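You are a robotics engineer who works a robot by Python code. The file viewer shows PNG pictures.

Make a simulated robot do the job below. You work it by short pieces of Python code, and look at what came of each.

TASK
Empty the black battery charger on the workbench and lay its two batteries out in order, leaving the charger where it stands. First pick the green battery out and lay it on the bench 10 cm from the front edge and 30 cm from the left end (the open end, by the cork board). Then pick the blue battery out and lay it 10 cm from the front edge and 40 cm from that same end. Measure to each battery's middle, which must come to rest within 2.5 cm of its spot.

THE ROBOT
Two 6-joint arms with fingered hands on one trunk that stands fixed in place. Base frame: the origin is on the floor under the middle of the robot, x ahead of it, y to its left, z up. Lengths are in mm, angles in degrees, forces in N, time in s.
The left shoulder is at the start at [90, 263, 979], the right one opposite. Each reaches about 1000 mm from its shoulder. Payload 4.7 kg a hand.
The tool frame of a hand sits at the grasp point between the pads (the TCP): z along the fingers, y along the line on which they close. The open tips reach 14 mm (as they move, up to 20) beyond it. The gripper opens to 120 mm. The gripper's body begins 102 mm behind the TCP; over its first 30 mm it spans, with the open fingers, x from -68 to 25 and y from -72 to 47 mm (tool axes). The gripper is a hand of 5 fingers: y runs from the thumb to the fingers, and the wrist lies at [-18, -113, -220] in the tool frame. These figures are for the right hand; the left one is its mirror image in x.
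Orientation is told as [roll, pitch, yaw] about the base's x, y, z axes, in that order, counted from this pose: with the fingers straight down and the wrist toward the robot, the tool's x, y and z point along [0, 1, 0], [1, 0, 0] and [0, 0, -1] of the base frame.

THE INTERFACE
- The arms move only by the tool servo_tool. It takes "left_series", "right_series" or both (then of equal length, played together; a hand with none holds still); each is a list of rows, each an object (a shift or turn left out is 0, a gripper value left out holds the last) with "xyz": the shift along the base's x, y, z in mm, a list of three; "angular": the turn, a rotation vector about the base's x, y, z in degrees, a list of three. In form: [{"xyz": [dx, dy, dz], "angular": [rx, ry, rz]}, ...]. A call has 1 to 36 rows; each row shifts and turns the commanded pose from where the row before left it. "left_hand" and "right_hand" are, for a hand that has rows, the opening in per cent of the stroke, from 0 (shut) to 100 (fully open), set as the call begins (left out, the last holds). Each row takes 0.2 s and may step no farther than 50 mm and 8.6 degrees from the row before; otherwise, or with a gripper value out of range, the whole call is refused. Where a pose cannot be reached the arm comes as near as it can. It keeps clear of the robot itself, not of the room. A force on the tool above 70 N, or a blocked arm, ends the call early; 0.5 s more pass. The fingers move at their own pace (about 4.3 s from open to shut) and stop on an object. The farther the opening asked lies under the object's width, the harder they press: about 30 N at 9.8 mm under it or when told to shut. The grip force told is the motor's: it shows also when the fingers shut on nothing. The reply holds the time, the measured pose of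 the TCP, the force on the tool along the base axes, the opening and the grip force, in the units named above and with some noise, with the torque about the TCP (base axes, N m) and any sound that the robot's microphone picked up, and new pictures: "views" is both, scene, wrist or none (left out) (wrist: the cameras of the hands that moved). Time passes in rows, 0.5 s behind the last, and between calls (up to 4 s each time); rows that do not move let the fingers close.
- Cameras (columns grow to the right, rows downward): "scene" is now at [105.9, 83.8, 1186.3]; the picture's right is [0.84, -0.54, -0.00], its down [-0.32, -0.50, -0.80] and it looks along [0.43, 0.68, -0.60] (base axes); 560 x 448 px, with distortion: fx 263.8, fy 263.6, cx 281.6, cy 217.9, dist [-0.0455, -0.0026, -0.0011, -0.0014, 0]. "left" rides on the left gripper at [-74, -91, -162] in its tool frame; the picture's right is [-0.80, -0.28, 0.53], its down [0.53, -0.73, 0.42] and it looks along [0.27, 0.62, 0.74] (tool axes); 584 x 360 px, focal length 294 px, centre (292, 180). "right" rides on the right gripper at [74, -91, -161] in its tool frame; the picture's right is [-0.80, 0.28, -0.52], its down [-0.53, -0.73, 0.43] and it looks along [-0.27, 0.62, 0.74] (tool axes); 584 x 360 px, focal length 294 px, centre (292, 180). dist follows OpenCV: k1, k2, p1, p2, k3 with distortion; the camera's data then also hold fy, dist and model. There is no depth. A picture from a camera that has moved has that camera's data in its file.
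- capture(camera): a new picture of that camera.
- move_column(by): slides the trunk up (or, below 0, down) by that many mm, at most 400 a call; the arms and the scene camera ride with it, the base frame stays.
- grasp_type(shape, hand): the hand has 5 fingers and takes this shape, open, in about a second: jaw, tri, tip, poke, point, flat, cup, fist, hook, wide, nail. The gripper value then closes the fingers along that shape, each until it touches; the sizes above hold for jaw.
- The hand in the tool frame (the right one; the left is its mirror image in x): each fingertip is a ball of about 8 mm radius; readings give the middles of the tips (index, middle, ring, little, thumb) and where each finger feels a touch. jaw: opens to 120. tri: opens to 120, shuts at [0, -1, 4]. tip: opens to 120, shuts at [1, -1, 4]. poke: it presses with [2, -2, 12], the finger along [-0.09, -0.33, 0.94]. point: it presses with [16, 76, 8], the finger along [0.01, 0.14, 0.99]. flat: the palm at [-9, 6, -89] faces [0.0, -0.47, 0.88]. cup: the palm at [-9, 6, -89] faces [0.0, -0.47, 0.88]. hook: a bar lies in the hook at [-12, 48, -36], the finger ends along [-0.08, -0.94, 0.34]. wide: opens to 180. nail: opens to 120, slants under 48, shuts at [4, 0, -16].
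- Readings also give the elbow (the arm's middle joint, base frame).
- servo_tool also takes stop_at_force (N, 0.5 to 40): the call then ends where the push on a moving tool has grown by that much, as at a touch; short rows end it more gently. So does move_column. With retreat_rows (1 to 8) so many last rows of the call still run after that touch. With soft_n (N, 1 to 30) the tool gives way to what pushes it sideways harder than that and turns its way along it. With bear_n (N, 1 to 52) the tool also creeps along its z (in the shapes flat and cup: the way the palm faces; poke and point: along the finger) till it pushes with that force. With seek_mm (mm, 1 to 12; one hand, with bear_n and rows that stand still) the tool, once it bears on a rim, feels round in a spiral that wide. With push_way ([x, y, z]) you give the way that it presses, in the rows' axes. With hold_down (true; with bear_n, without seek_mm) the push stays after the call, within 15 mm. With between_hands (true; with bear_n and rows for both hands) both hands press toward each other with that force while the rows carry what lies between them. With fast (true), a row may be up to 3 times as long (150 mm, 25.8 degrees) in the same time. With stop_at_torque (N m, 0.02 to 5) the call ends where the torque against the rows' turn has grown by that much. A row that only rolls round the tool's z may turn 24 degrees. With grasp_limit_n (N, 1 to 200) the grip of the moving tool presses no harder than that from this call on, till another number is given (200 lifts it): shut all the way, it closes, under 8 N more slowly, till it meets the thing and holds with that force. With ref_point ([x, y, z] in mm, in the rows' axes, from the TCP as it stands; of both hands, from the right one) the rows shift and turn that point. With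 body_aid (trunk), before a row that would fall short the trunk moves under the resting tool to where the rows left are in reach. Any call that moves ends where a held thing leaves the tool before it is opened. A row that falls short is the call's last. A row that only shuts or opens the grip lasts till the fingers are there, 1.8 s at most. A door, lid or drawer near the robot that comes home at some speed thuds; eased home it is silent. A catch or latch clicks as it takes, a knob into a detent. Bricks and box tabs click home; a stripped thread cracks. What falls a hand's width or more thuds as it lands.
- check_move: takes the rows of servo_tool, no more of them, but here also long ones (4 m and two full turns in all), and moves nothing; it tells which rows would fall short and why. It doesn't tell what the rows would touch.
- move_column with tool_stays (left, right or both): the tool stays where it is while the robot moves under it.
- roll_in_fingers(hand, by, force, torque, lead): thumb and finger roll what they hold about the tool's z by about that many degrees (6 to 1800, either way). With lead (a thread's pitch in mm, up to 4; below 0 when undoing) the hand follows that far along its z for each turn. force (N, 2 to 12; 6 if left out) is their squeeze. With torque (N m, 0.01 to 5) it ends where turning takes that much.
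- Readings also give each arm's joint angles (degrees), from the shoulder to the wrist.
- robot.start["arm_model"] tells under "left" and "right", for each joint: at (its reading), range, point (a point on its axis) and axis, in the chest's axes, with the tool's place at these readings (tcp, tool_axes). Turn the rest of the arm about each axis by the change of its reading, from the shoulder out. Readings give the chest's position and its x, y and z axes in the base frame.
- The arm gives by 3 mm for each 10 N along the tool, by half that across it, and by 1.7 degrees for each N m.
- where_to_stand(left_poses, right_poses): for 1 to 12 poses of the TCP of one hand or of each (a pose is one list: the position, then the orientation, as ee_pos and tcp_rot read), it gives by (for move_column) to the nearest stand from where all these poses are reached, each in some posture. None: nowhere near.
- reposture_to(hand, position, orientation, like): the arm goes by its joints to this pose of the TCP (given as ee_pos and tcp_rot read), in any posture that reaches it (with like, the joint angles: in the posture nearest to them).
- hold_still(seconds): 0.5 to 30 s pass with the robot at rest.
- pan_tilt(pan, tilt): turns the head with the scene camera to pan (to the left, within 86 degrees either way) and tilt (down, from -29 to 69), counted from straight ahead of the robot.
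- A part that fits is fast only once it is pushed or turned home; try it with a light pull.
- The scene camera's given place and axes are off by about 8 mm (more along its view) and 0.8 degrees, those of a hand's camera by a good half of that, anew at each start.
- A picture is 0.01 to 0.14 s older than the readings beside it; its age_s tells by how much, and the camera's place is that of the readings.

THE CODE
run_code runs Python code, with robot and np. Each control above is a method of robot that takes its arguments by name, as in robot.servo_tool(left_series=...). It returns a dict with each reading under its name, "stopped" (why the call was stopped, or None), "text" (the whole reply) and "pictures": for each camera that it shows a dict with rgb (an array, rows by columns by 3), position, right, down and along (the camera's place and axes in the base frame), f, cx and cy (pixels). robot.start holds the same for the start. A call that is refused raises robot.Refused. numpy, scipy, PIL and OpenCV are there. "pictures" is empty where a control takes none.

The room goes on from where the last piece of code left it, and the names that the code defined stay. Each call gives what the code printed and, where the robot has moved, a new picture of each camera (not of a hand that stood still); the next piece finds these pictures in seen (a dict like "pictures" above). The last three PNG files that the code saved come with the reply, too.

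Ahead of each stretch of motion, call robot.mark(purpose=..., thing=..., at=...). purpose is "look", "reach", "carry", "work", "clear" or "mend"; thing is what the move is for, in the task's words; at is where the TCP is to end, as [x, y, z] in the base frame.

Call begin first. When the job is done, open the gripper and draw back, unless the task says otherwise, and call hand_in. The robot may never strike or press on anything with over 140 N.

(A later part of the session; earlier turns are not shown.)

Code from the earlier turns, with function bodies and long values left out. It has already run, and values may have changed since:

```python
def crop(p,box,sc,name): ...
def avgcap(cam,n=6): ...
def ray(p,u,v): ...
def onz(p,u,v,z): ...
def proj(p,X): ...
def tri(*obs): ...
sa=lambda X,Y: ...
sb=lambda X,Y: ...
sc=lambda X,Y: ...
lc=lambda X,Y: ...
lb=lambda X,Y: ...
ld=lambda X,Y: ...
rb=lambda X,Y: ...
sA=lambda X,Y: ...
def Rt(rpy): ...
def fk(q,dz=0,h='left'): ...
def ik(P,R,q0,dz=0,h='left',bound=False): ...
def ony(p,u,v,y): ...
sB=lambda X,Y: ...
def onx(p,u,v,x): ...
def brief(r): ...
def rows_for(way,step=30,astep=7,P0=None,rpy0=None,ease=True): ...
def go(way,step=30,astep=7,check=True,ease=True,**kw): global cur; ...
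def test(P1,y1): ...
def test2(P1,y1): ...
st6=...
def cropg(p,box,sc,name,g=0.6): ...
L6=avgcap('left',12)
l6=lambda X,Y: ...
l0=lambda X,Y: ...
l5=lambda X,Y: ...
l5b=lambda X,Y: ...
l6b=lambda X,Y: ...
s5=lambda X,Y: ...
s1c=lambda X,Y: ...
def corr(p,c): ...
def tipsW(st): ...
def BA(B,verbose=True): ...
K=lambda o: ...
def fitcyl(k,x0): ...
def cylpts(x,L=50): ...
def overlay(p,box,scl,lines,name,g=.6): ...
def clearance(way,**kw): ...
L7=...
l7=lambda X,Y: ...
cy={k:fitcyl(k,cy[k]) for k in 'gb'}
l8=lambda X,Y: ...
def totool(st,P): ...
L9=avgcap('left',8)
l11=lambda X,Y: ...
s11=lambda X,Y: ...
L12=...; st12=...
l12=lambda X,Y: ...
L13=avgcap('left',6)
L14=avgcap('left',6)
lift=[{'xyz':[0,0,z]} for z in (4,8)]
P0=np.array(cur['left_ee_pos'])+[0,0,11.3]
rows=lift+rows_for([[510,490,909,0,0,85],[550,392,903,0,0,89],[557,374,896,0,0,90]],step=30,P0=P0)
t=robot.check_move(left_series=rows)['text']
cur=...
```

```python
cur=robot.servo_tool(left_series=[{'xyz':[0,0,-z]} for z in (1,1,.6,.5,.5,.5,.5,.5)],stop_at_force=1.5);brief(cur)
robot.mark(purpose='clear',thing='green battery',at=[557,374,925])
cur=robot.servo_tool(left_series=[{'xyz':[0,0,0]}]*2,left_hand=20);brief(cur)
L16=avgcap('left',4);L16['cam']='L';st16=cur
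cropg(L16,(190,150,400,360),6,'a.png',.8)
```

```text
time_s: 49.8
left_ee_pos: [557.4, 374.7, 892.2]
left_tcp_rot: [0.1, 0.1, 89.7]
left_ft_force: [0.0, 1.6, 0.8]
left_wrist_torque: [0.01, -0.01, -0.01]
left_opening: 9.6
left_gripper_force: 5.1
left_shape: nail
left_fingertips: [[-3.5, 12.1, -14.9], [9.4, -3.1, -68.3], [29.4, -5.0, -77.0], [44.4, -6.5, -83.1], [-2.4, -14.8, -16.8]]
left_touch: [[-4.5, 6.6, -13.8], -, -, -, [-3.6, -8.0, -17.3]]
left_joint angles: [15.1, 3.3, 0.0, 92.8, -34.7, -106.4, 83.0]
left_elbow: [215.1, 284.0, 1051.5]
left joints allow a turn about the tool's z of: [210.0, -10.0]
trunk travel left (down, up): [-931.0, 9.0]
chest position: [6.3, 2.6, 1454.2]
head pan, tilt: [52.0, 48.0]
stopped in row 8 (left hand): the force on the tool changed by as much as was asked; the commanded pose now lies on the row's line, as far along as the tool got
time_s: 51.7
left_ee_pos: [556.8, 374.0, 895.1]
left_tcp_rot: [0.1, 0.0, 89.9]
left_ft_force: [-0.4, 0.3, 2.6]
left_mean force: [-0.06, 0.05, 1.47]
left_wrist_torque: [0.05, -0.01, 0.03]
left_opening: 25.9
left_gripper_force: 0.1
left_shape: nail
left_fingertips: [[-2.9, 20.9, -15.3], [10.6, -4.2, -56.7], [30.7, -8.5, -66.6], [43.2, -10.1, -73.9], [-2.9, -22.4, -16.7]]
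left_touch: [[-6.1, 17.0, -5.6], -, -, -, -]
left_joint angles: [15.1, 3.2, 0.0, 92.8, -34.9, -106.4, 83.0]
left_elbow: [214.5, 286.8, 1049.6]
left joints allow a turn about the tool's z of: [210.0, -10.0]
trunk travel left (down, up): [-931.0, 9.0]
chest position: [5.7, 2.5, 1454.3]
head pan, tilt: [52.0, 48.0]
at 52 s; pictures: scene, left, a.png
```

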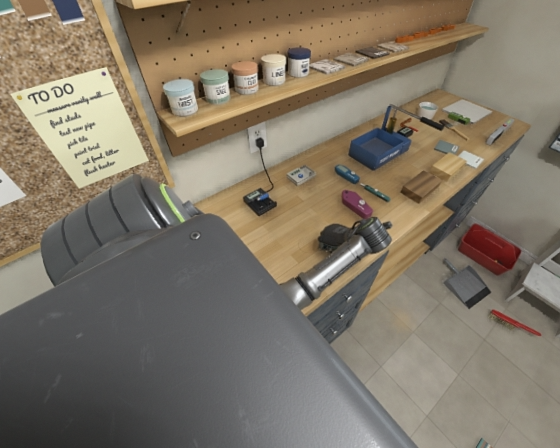

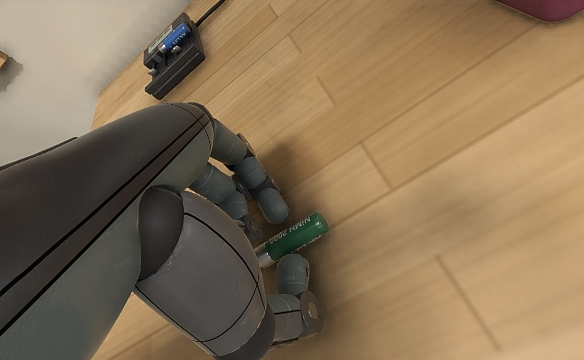

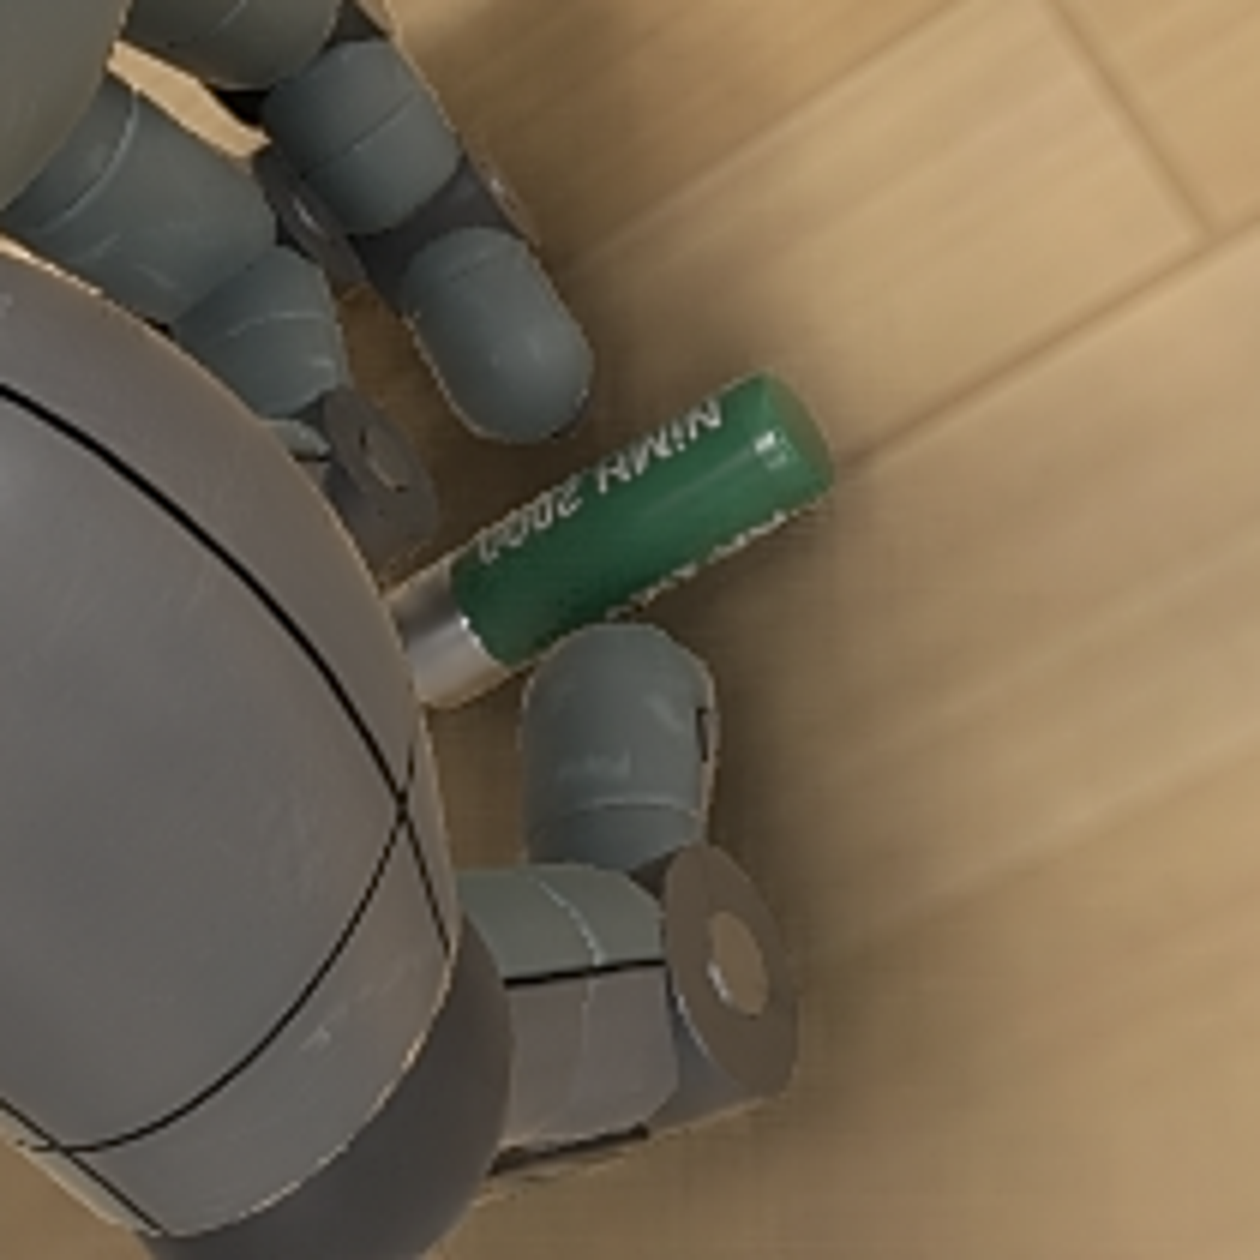

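```python
def box(x0,x1,y0,y1,z0,z1):
    t=[[x0,y0,z1],[x1,y0,z1],[x1,y1,z1],[x0,y1,z1],[x0,y0,z1]];b=[[p[0],p[1],z0] for p in t]
    return [t,b]+[[p,q] for p,q in zip(t[:4],b[:4])]
def disc(x,y,z,r): return [[[x+r*np.cos(u),y,z+r*np.sin(u)] for u in np.linspace(0,2*np.pi,20)]]
print('lip back top L',tri(K(l6(425,1195)),K(l7(1193,575)),K(l8(878,568))),'R',tri(K(l6(1215,680)),K(l7(792,85)),K(l8(547,115))))
print('plus contact top',tri(K(l6(318,668)),K(l7(752,835))),tri(K(l6(378,632)),K(l7(725,772))),'bottom',tri(K(l6(368,722)),K(l7(822,838))),tri(K(l6(422,682)),K(l7(788,772))))
model=box(436,523,733,776,914,929)+box(436,523,667,675.5,914,922.5)+box(435,524,666.5,777,899.5,914)
for x in (446.5,468.3,490.2,512): model+=box(x-1.5,x+1.5,675.5,733,914,918.4)
model+=disc(457.6,680,923.5,5.5)+disc(501.3,680,923.5,5.5)
overlay(L7,(250,165,395,315),9,model,'a.png',.5);overlay(L6,(290,105,430,245),9,model,'b.png',.5)
def ontoolx(o,st,x):
    oo,d=ray(*K(o));R=Rt(st['left_tcp_rot']);oo=R.T@(oo-st['left_ee_pos']);d=R.T@d;return oo+d*(x-oo[0])/d[0]
print('nail: idx tip',ontoolx(l12(520,372),st12,-2.7),'idx base',ontoolx(l12(467,285),st12,-2.7),'DIP',ontoolx(l12(440,240),st12,-2.7),'DIP disc',ontoolx(l12(500,185),st12,-12))
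print('thumb tip',ontoolx(l12(617,720),st12,-2.7),'thumb IP disc',ontoolx(l12(730,963),st12,-14))
print('tip: idx',ontoolx((L6,288.3,222),st6,0),'DIP',ontoolx((L6,260+110/7,160+310/7),st6,0),'thumb IP disc',ontoolx((L6,260+345/7,160+905/7),st6,-12))
```

```text
lip back top L (array([436.9, 674.7, 922.8]), [np.float64(0.3), np.float64(0.5), np.float64(0.6)]) R (array([523.1, 674.2, 923.2]), [np.float64(0.5), np.float64(0.2), np.float64(0.4)])
plus contact top (array([453.6, 733.1, 925.5]), [np.float64(0.2), np.float64(0.2)]) (array([461.2, 731.8, 926.2]), [np.float64(0.2), np.float64(0.2)]) bottom (array([453.5, 732.3, 914.2]), [np.float64(0.5), np.float64(0.5)]) (array([461.2, 730.5, 916.5]), [np.float64(0.3), np.float64(0.3)])
nail: idx tip [ -2.7  19.4 -16.2] idx base [ -2.7  28.9 -22.4] DIP [ -2.7  33.9 -25.5] DIP disc [-12.  35. -26.]
thumb tip [ -2.7 -22.7 -18.8] thumb IP disc [-14.  -51.8 -35.5]
tip: idx [ 0.  21.5  4.3] DIP [ 0.  32.6 -6.5] thumb IP disc [-12.  -38.2 -24.6]
at 52 s; pictures: a.png, b.png
```

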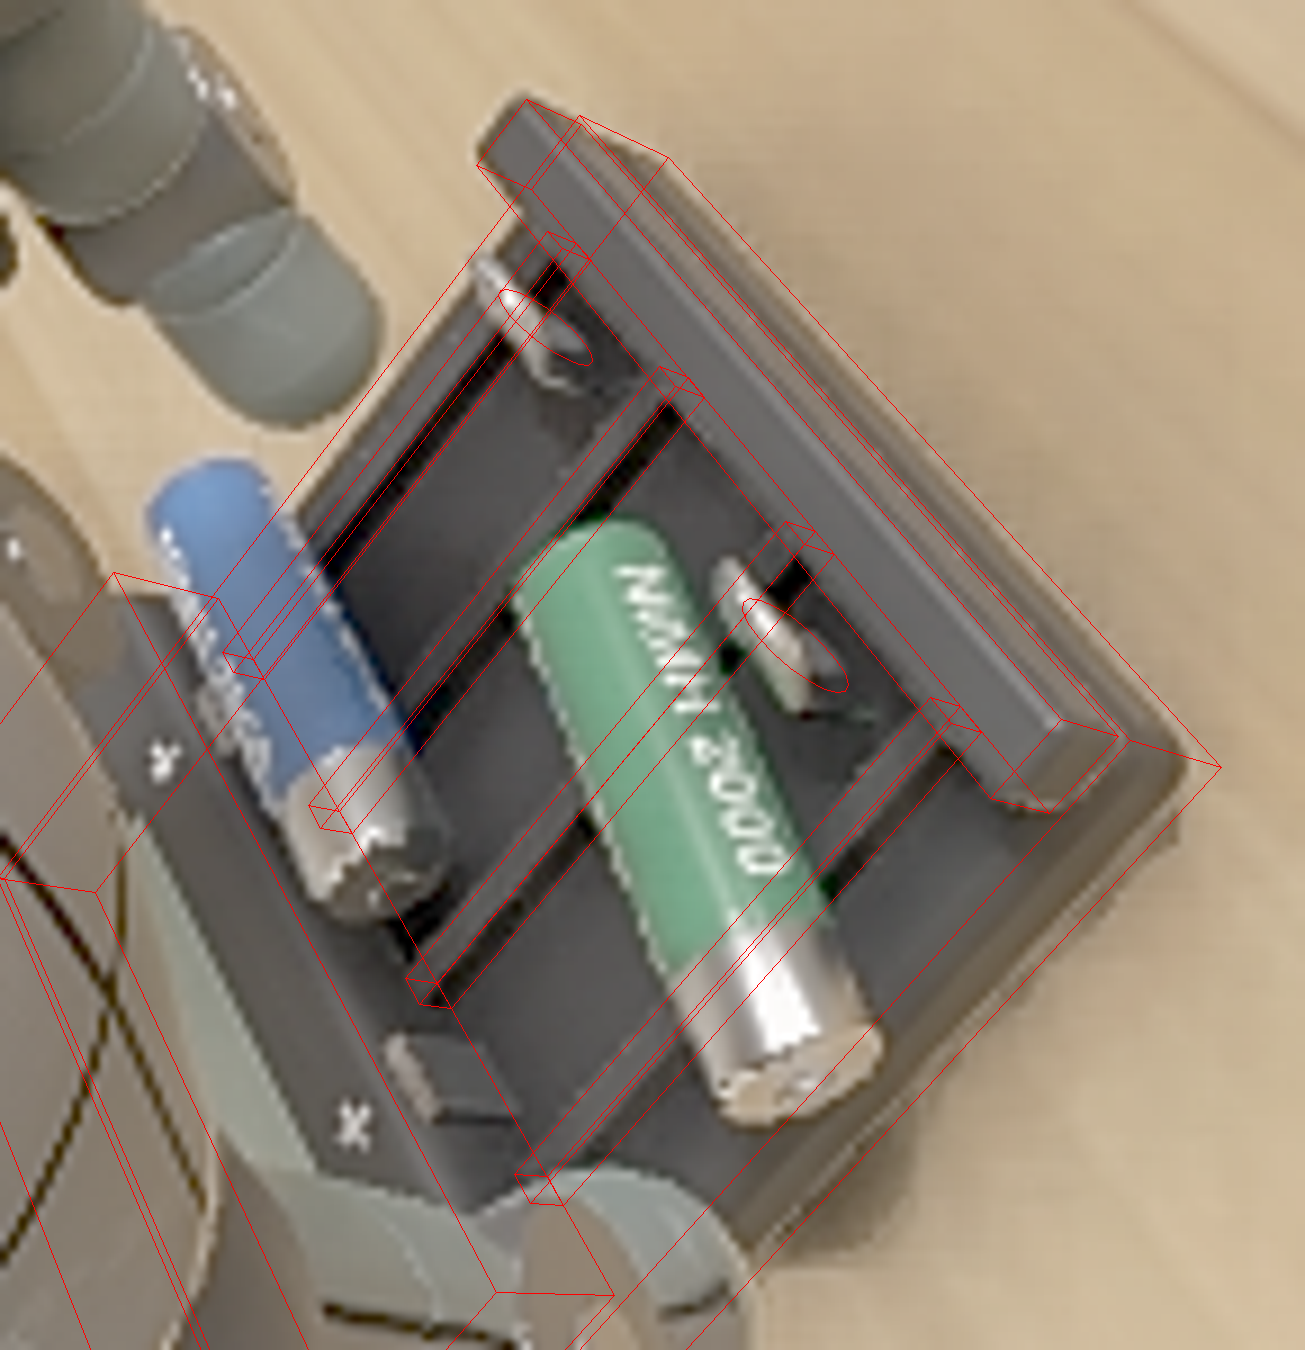

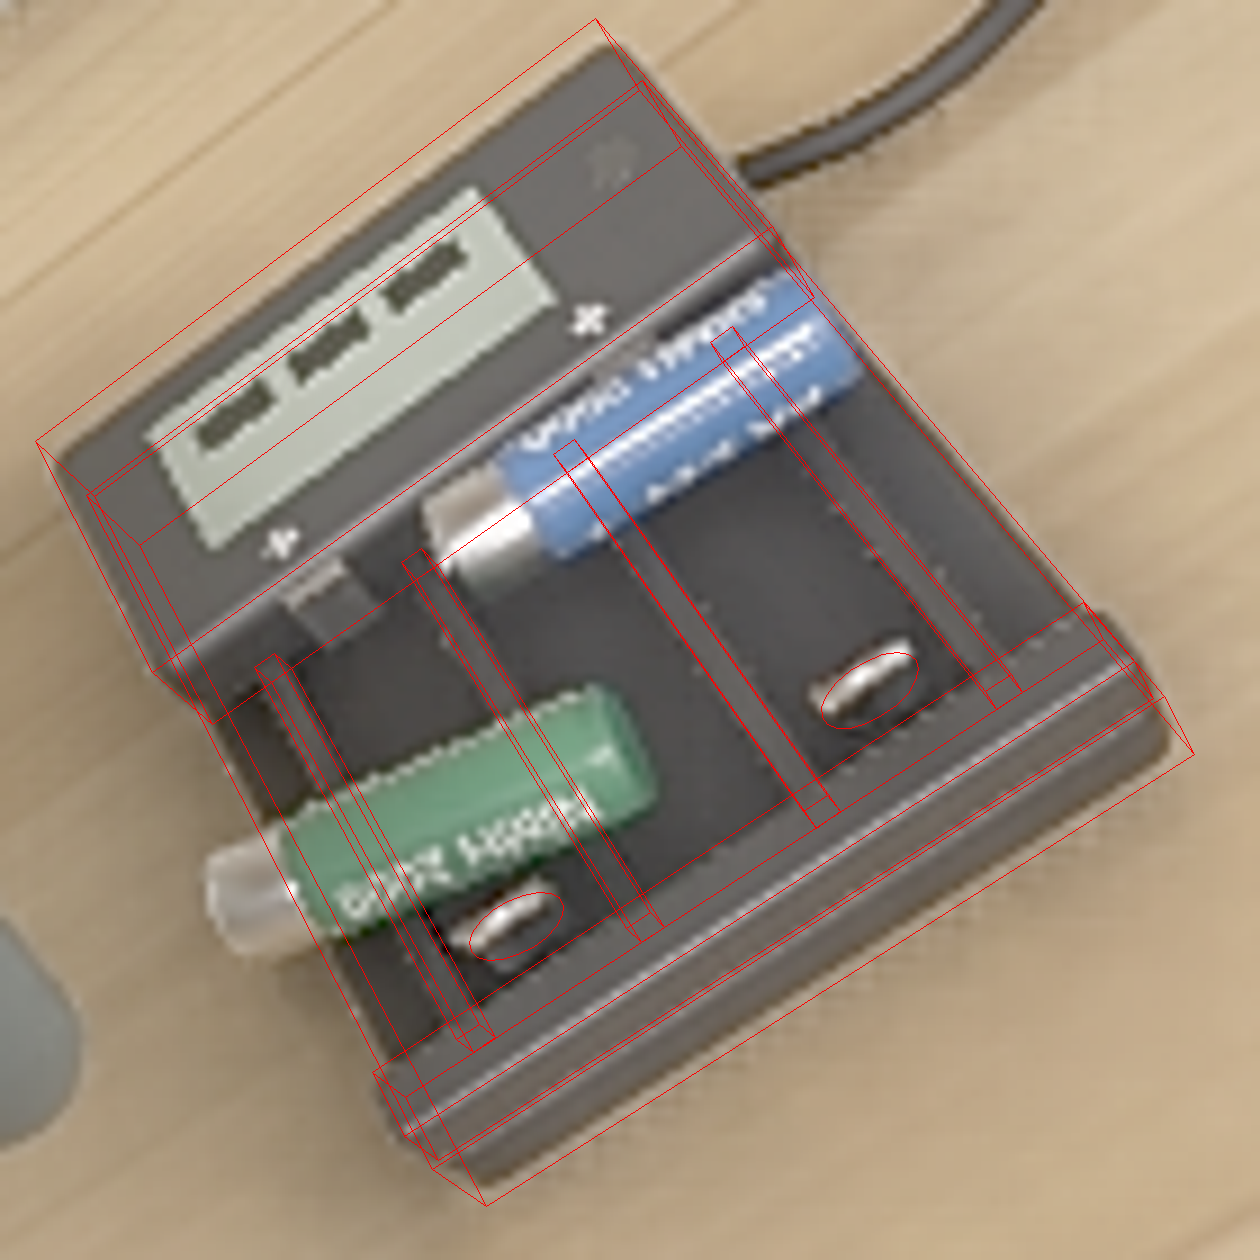

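```python
robot.mark(purpose='clear',thing='green battery',at=[557,374,916])
cur=robot.servo_tool(left_series=[{'xyz':[0,0,z]} for z in (4,8,10)],views='wrist');L17=cur['pictures']['left'];L17['cam']='L'
robot.mark(purpose='reach',thing='blue battery',at=[491,720,924])
r=go([[540,450,935,0,0,84],[500,670,948,0,0,75],[491,719.6,934,0,0,74]],step=32)
if r:
    L18=avgcap('left',8);L18['cam']='L';st18=r
    overlay(L18,(220,150,400,330),7,model+cylpts(cy['b'],48),'a.png',.55)
```

```text
time_s: 56.6
left_ee_pos: [491.9, 719.7, 935.2]
left_tcp_rot: [-0.2, 0.1, 74.1]
left_ft_force: [-0.5, -0.4, -0.4]
left_wrist_torque: [-0.01, 0.03, 0.01]
left_opening: 24.5
left_gripper_force: 0.0
left_shape: nail
left_fingertips: [[-2.9, 20.9, -15.3], [10.6, -4.2, -56.7], [29.9, -8.4, -65.6], [43.2, -10.1, -73.9], [-2.9, -22.4, -16.7]]
left_joint angles: [1.4, 48.8, 0.0, 89.4, 12.9, -81.0, 76.9]
left_elbow: [109.3, 586.8, 1174.5]
left joints allow a turn about the tool's z of: [150.0, -110.0]
trunk travel left (down, up): [-931.0, 9.0]
chest position: [4.6, 4.8, 1453.7]
head pan, tilt: [52.0, 48.0]
at 57 s; pictures: scene, left, a.png
```

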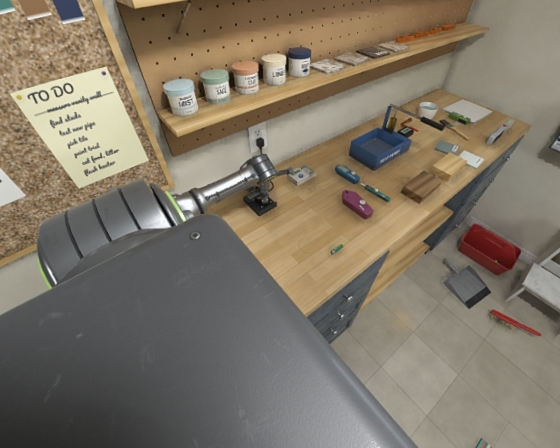

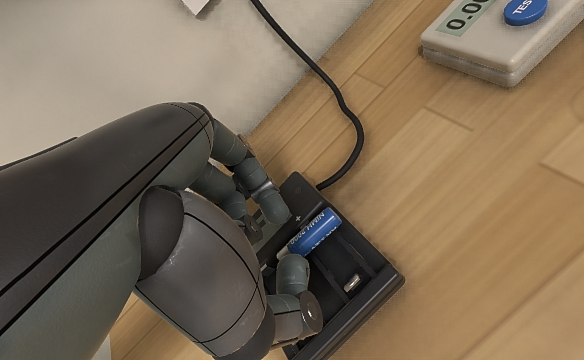

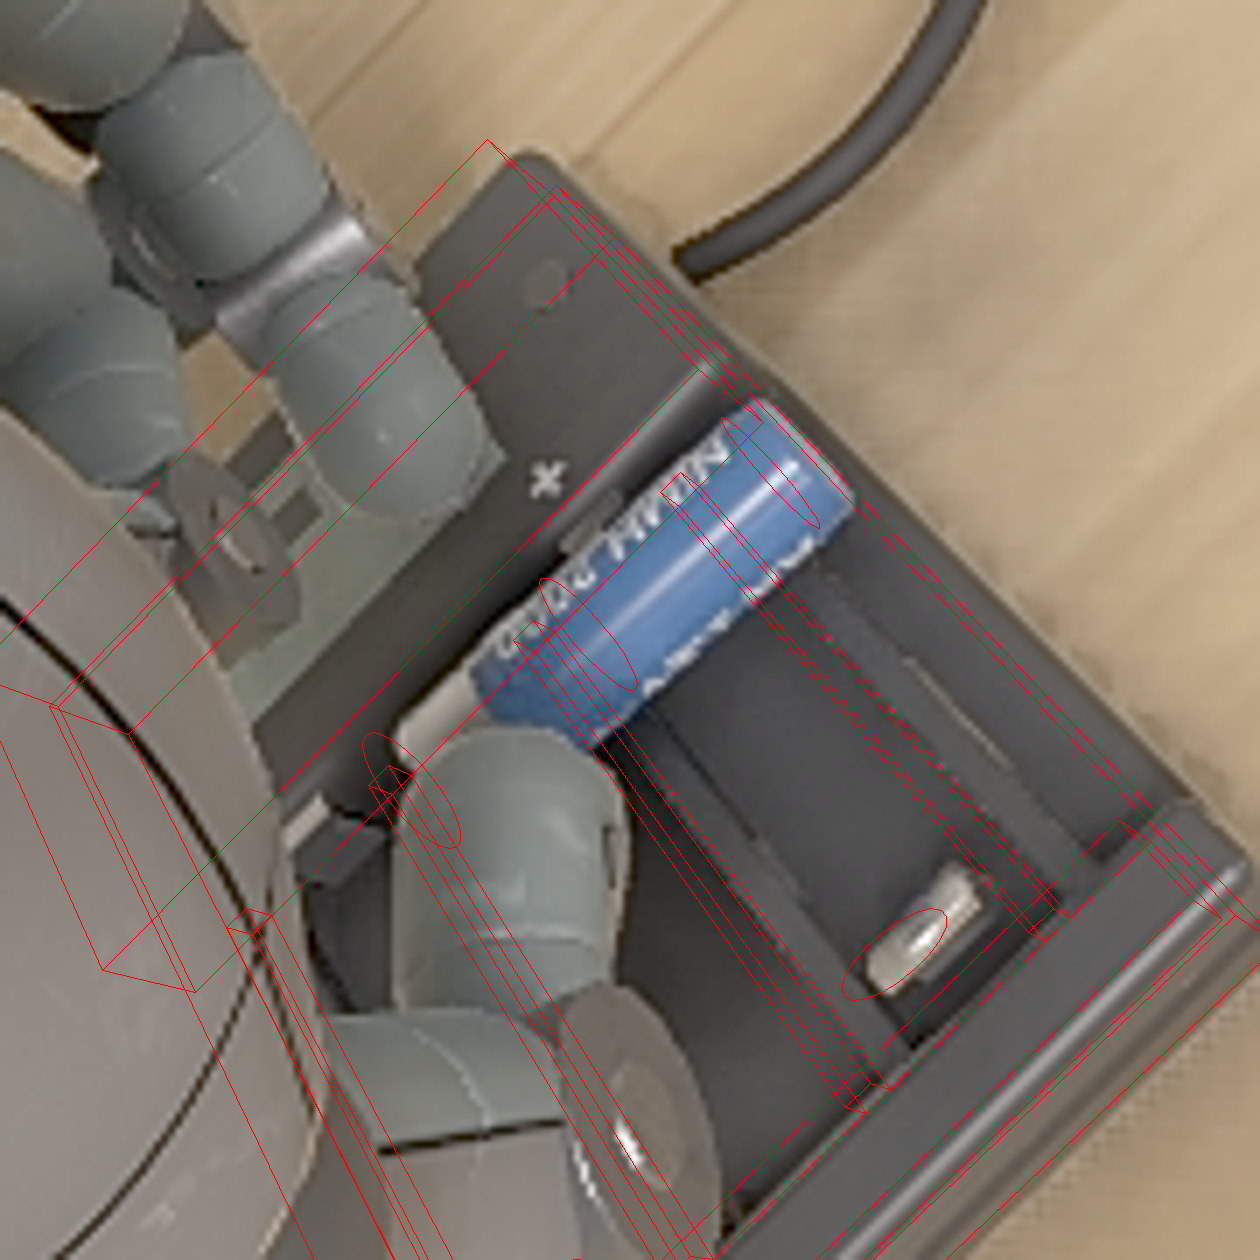

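```python
l18=lambda X,Y:(L18,220+X/7,150+Y/7)
l9=lambda X,Y:(L9,190+X/6,150+Y/6)
l12c=lambda X,Y:(L12,205+X/9,70+Y/9)
print('plus',onz(*K(l6(655,354)),928.7),onz(*K(l7(545,556)),928.7),onz(*K(l11(212,752)),928.7),onz(*K(l12c(495,373)),928.7),onz(*K(l18(547,479)),928.7))
print('lipFL',onz(*K(l7(1248,533)),921.5),onz(*K(l8(930,526)),921.5),onz(*K(l9(893,480)),921.5))
print('plus tri',tri(K(l11(212,752)),K(l12c(495,373)),K(l18(547,479))),'led',tri(K(l11(135,727)),K(l12c(523,217)),K(l18(548,283))))
print('spring',tri(K(l12c(725,657)),K(l18(925,928))),onz(*K(l18(878,978)),928),'blue end',tri(K(l12c(720,325)),K(l18(808,450)),K(l11(268,572))))
print('blue edges',[onz(*K(l18(*q)),925.5) for q in [(755,402),(400,722),(852,510),(598,745)]])
print('rib3',onz(*K(l18(650,745)),918.4),onz(*K(l18(880,1048)),918.4),'rib4',onz(*K(l18(830,610)),918.4),onz(*K(l18(1065,875)),918.4),'housing edge',onz(*K(l18(710,365)),928),onz(*K(l18(580,497)),928))
```

```text
plus [501.1 738.1 928.7] [501.5 738.7 928.7] [504.  737.9 928.7] [502.8 738.8 928.7] [504.1 736.9 928.7]
lipFL [435.7 667.7 921.5] [436.9 668.4 921.5] [440.4 667.  921.5]
plus tri (array([503.6, 736.6, 929.7]), [np.float64(0.2), np.float64(0.7), np.float64(0.8)]) led (array([516.6, 754.6, 929.6]), [np.float64(0.2), np.float64(0.8), np.float64(0.9)])
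spring (array([505.5, 677.1, 931.1]), [np.float64(0.7), np.float64(0.7)]) [499.9 677.9 928. ] blue end (array([524.3, 721.4, 925.1]), [np.float64(0.6), np.float64(1.5), np.float64(1.1)])
blue edges [array([524.7, 727.9, 925.5]), array([476. , 731. , 925.5]), array([524.4, 711.8, 925.5]), array([491.5, 713.1, 925.5])]
rib3 [493.8 713.2 918.4] [494.2 677.1 918.4] rib4 [515.8 709.9 918.4] [516.1 676.8 918.4] housing edge [524.1 733.  928. ] [505.5 733.  928. ]
at 57 s; pictures: none, as the robot has not moved
```

```python
model=[[list(np.array(p)+[3.6,-1.2,0]) for p in l] for l in model]
robot.mark(purpose='reach',thing='blue battery',at=[494,718,923])
r=go([[494,718,925.5,0,0,74]],step=4,stop_at_force=2.5)
cur=robot.servo_tool(left_series=[{'xyz':[0,0,-.6]}]*7,stop_at_force=1.5);brief(cur)
def touches(st):
    return [None if t is None else (np.array(st['left_ee_pos'])+Rt(st['left_tcp_rot'])@t).round(1) for t in (st.get('left_touch') or [])]
print(touches(cur),tipsW(cur)[[0,4]])
L19=avgcap('left',6);L19['cam']='L';st19=cur
cropg(L19,(220,150,400,330),7,'a.png',.55)
```

```text
time_s: 58.1
left_ee_pos: [492.4, 718.8, 923.4]
left_tcp_rot: [-0.3, 0.0, 74.1]
left_ft_force: [-0.7, 0.7, -0.9]
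left_wrist_torque: [0.0, -0.05, -0.03]
left_opening: 24.5
left_gripper_force: 0.0
left_shape: nail
left_fingertips: [[-2.9, 20.9, -15.3], [10.6, -4.2, -56.7], [29.9, -8.4, -65.6], [43.2, -10.1, -73.9], [-2.9, -22.4, -16.7]]
left_joint angles: [1.7, 47.6, 0.0, 88.1, 11.7, -80.0, 76.6]
left_elbow: [115.4, 582.3, 1167.1]
left joints allow a turn about the tool's z of: [140.0, -110.0]
trunk travel left (down, up): [-931.0, 9.0]
chest position: [4.7, 4.7, 1453.7]
head pan, tilt: [52.0, 48.0]
time_s: 60.2
left_ee_pos: [493.8, 717.4, 922.3]
left_tcp_rot: [-0.3, 0.0, 74.1]
left_ft_force: [-0.2, -0.4, -0.1]
left_wrist_torque: [0.0, 0.0, 0.0]
left_opening: 24.6
left_gripper_force: 0.0
left_shape: nail
left_fingertips: [[-2.9, 20.9, -15.3], [10.6, -4.2, -56.7], [29.9, -8.4, -65.6], [43.2, -10.1, -73.9], [-2.9, -22.4, -16.7]]
left_touch: [[-6.8, 16.9, -6.0], -, -, -, -]
left_joint angles: [1.9, 47.3, 0.0, 87.6, 11.4, -79.7, 76.5]
left_elbow: [116.3, 580.8, 1165.3]
left joints allow a turn about the tool's z of: [140.0, -110.0]
trunk travel left (down, up): [-931.0, 9.0]
chest position: [4.7, 4.7, 1453.6]
head pan, tilt: [52.0, 48.0]
stopped in row 7 (left hand): the force on the tool changed by as much as was asked; the commanded pose now lies on the row's line, as far along as the tool got
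[array([504.9, 731.8, 928.3]), None, None, None, None] [[502.2 736.7 937.6]
 [490.4 695.1 939. ]]
at 60 s; pictures: scene, left, a.png
```

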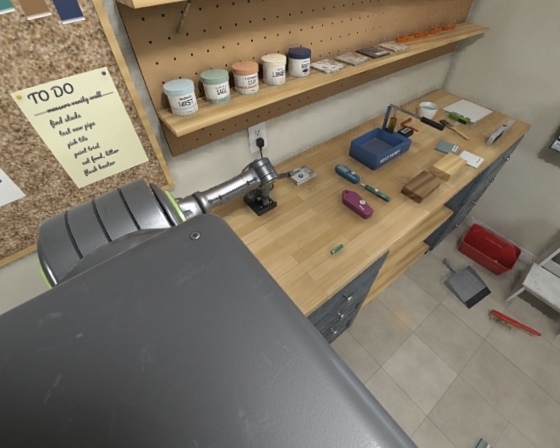

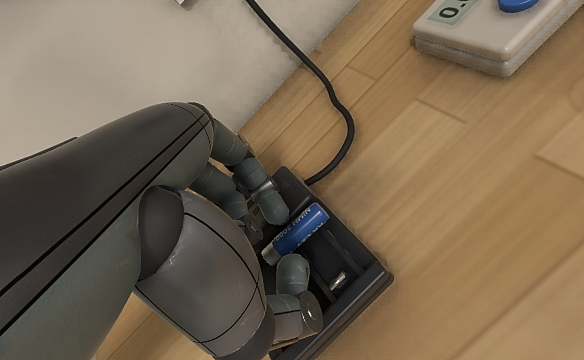

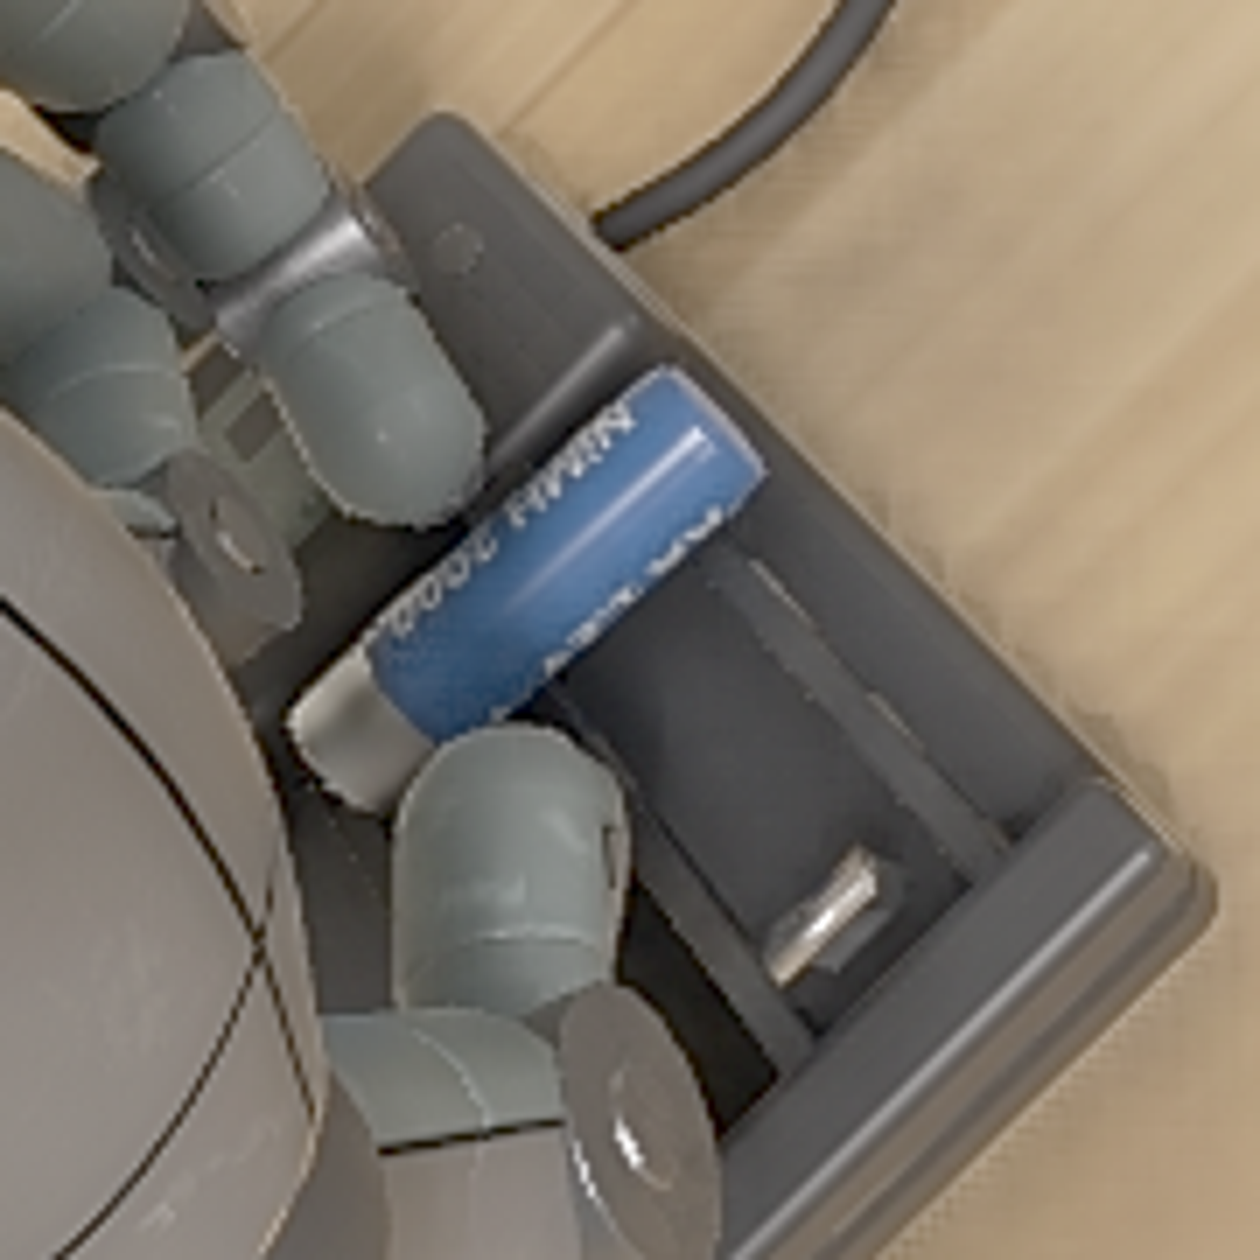

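```python
robot.mark(purpose='work',thing='blue battery',at=[490.2,705,920])
d=np.array([-.276,-.961,0])
rows=[{'xyz':(d*a+[0,0,z]).tolist()} for a,z in [(1.5,.2),(1.5,0),(1.5,-.2),(1.5,-.2),(1.5,-.3),(1.5,-.4),(2,-.6),(2,-.9)]]
cur=robot.servo_tool(left_series=rows,stop_at_force=2.5);brief(cur)
print(touches(cur),tipsW(cur)[[0,4]])
L20=avgcap('left',6);L20['cam']='L';st20=cur
overlay(L20,(220,150,400,330),7,model,'a.png',.55)
```

```text
time_s: 62.3
left_ee_pos: [489.9, 705.0, 919.0]
left_tcp_rot: [-0.3, 0.0, 74.1]
left_ft_force: [0.1, 0.4, 0.0]
left_wrist_torque: [0.05, -0.03, -0.02]
left_opening: 24.6
left_gripper_force: 0.0
left_shape: nail
left_fingertips: [[-2.9, 20.9, -15.3], [10.6, -4.2, -56.7], [29.9, -8.4, -65.6], [43.2, -10.1, -73.9], [-2.9, -22.4, -16.7]]
left_touch: [[-2.2, 24.3, -9.5], -, -, -, -]
left_joint angles: [1.2, 46.3, 0.0, 89.7, 10.3, -81.0, 77.1]
left_elbow: [110.6, 573.0, 1157.9]
left joints allow a turn about the tool's z of: [150.0, -120.0]
trunk travel left (down, up): [-931.0, 9.0]
chest position: [4.7, 4.5, 1453.7]
head pan, tilt: [52.0, 48.0]
[array([498.6, 727.8, 928.5]), None, None, None, None] [[498.3 724.3 934.3]
 [486.5 682.7 935.7]]
at 62 s; pictures: scene, left, a.png
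```

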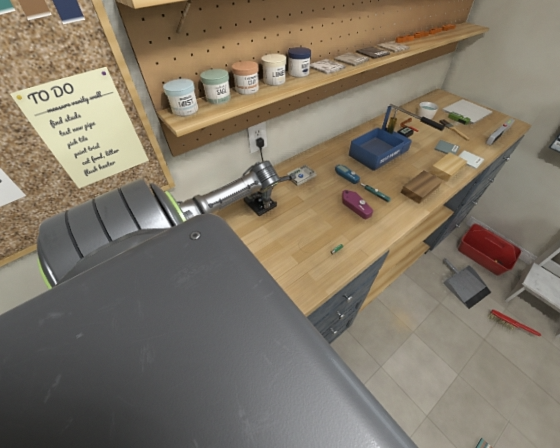

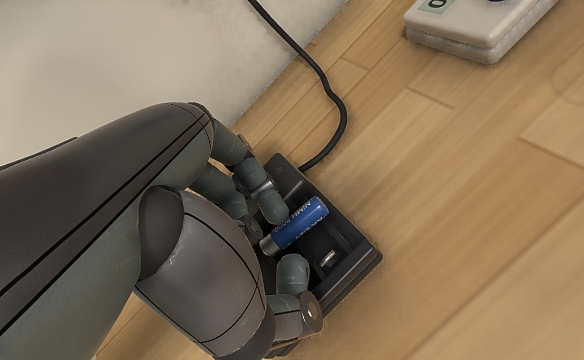

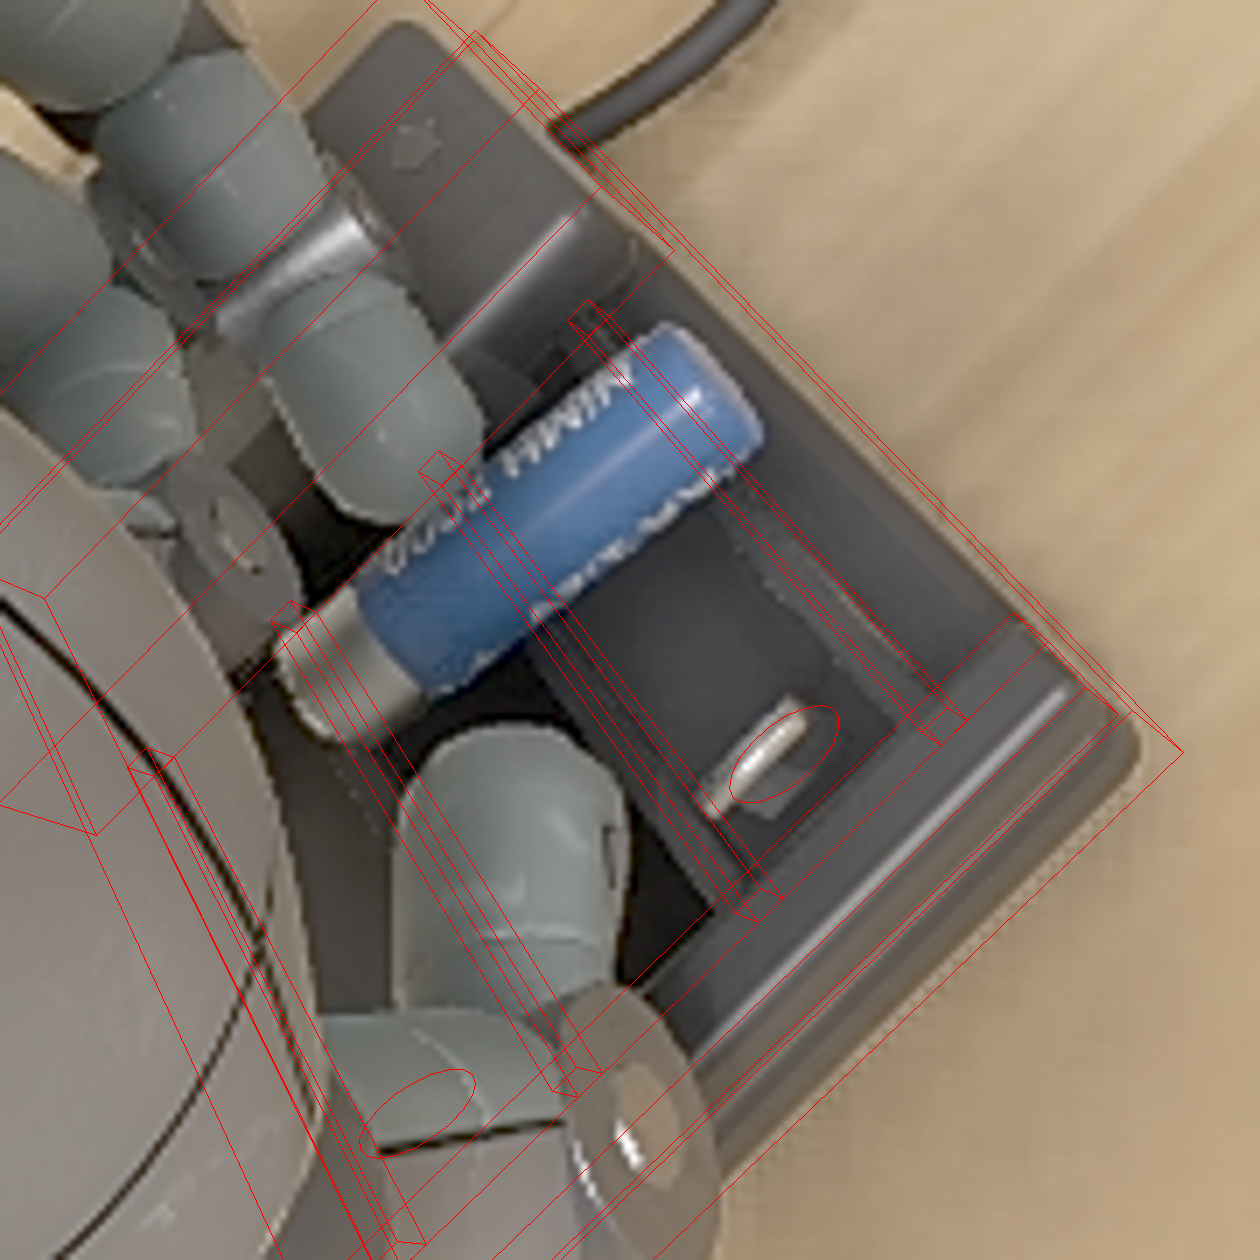

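```python
l20=lambda X,Y:(L20,220+X/7,150+Y/7)
a=onz(*K(l20(718,378)),925.5);b=onz(*K(l20(310,685)),925.5);print(a,b,np.degrees(np.arctan2(*(a-b)[[1,0]])),totool(st20,(a+b)/2),'spring',onz(*K(l20(710,808)),928.5),'housing',onz(*K(l20(480,315)),928))
robot.mark(purpose='reach',thing='blue battery',at=[490.5,701,913])
rows=[{'xyz':v} for v in ([0,-1,0],[.1,-1,-.8],[.1,-1,-1],[.1,-1,-1],[.1,0,-1],[0,0,-.8],[0,0,-.6],[0,0,-.6])]
cur=robot.servo_tool(left_series=rows,left_hand=14.5,stop_at_force=2.5);brief(cur)
print(touches(cur),tipsW(cur)[[0,4]])
L21=avgcap('left',6);L21['cam']='L';st21=cur
cropg(L21,(220,150,400,330),7,'a.png',.55)
```

```text
[522.  708.7 925.5] [473.3 717.1 925.5] -9.737961426826791 [-5.3  9.7 -6.5] spring [498.3 677.6 928.5] housing [509.1 732.3 928. ]
time_s: 64.6
left_ee_pos: [490.6, 702.5, 918.0]
left_tcp_rot: [-0.4, -0.1, 74.2]
left_ft_force: [-0.4, -0.4, 0.6]
left_wrist_torque: [0.04, -0.01, -0.01]
left_opening: 18.0
left_gripper_force: 0.1
left_shape: nail
left_fingertips: [[-3.4, 17.4, -15.4], [11.4, -5.7, -55.4], [29.3, -9.0, -66.4], [43.2, -10.1, -73.9], [-2.4, -18.2, -16.2]]
left_touch: [[-2.6, 31.0, -11.5], -, -, -, -]
left_joint angles: [1.3, 45.7, 0.0, 89.7, 9.6, -81.1, 77.1]
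left_elbow: [112.0, 572.1, 1157.0]
left joints allow a turn about the tool's z of: [150.0, -120.0]
trunk travel left (down, up): [-931.0, 9.0]
chest position: [4.4, 4.3, 1453.7]
head pan, tilt: [52.0, 48.0]
stopped in row 7 (left hand): the force on the tool changed by as much as was asked; the commanded pose now lies on the row's line, as far along as the tool got
[array([501.5, 731.6, 929.6]), None, None, None, None] [[498.5 718.3 933.5]
 [487.8 684.3 934.2]]
at 65 s; pictures: scene, left, a.png
```

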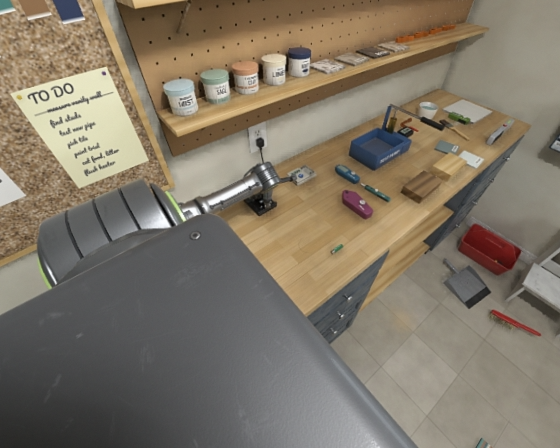

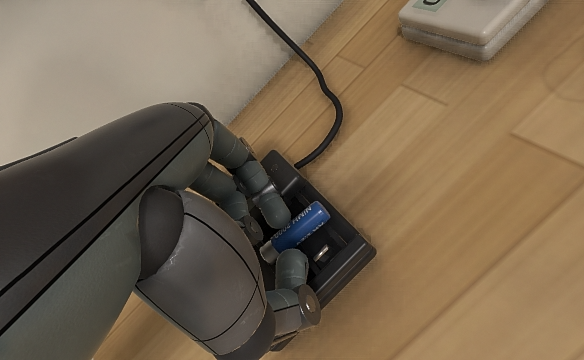

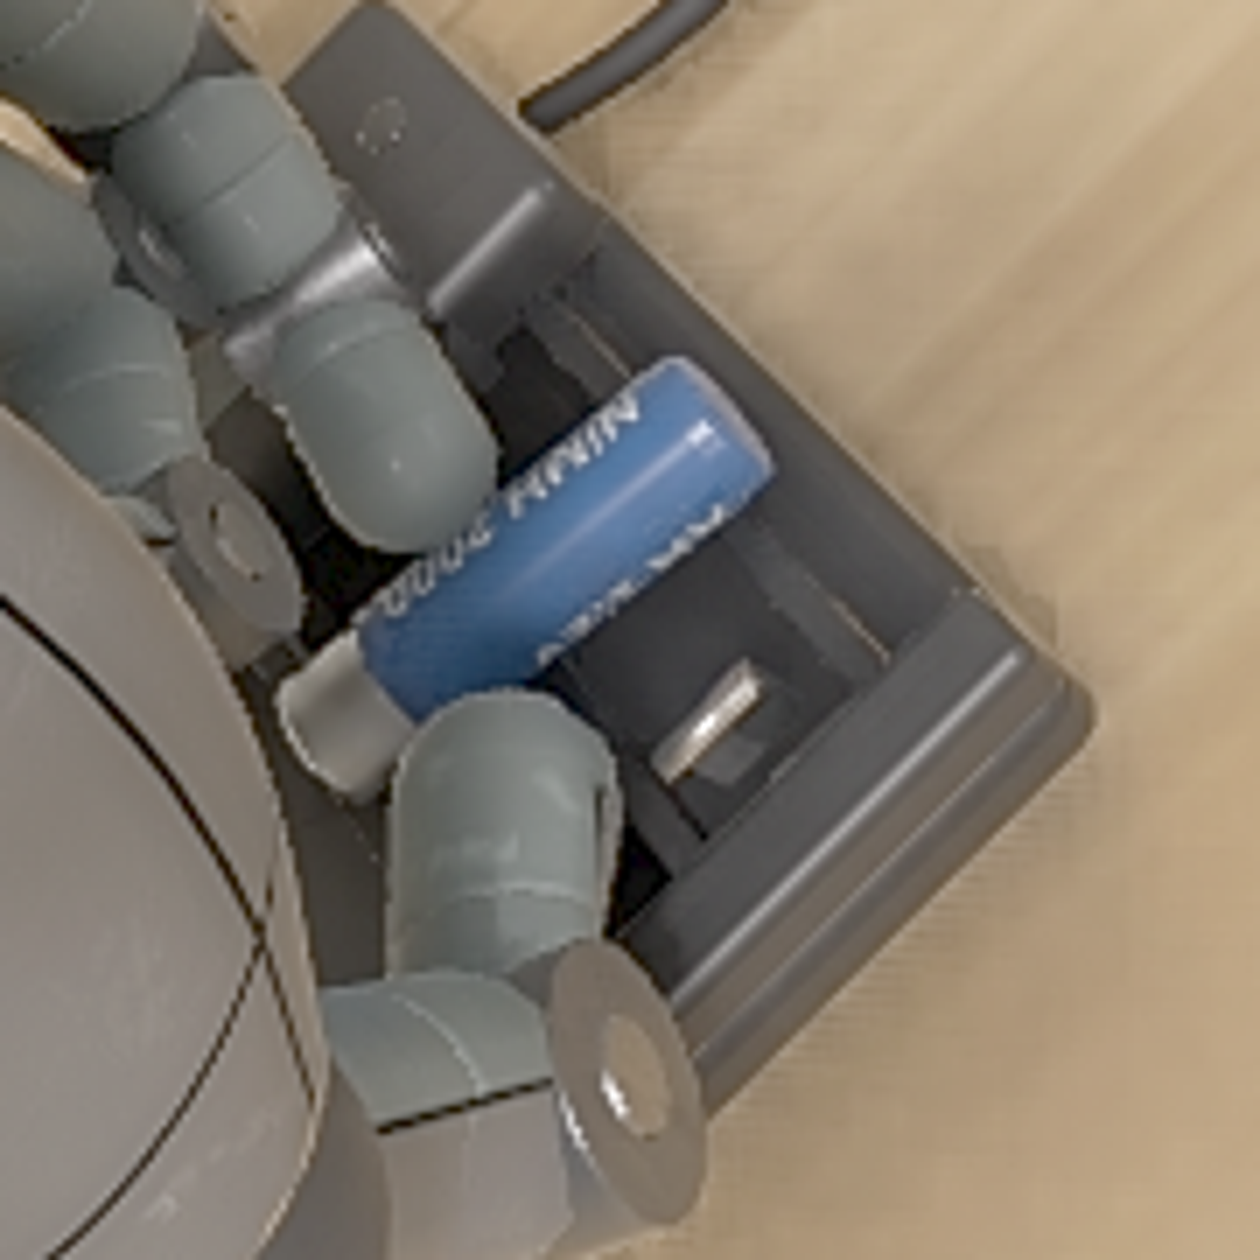

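```python
robot.mark(purpose='reach',thing='blue battery',at=[489,697,914])
rows=[{'xyz':v,'angular':[0,0,w]} for v,w in (([-.4,-1.3,0],-1),([-.4,-1.4,0],-1),([-.4,-1.4,-.4],-1),([-.3,-1.2,-.8],-1),([0,-.2,-.8],0),([0,0,-.7],0),([0,0,-.6],0),([0,0,-.5],0),([0,0,-.5],0),([0,0,-.5],0))]
cur=robot.servo_tool(left_series=rows,left_hand=12,stop_at_force=2.5);brief(cur)
print(touches(cur),tipsW(cur)[[0,4]])
L22=avgcap('left',6);L22['cam']='L';st22=cur
cropg(L22,(220,150,400,330),7,'a.png',.55)
```

```text
time_s: 66.7
left_ee_pos: [489.7, 695.9, 917.0]
left_tcp_rot: [-0.2, -0.2, 70.1]
left_ft_force: [0.0, -0.8, 1.2]
left_wrist_torque: [0.01, -0.02, 0.01]
left_opening: 14.3
left_gripper_force: 0.0
left_shape: nail
left_fingertips: [[-3.3, 15.7, -14.2], [10.4, -5.6, -55.9], [28.5, -7.6, -65.0], [43.2, -10.1, -73.9], [-2.7, -16.9, -15.0]]
left_joint angles: [0.0, 45.9, 0.0, 91.3, 10.3, -79.1, 74.4]
left_elbow: [101.8, 572.0, 1158.3]
left joints allow a turn about the tool's z of: [150.0, -130.0]
trunk travel left (down, up): [-931.0, 9.0]
chest position: [4.7, 4.6, 1453.6]
head pan, tilt: [52.0, 48.0]
stopped in row 8 (left hand): the force on the tool changed by as much as was asked; the commanded pose now lies on the row's line, as far along as the tool got
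[] [[498.1 709.5 931.3]
 [486.4 679.1 932. ]]
at 67 s; pictures: scene, left, a.png
```

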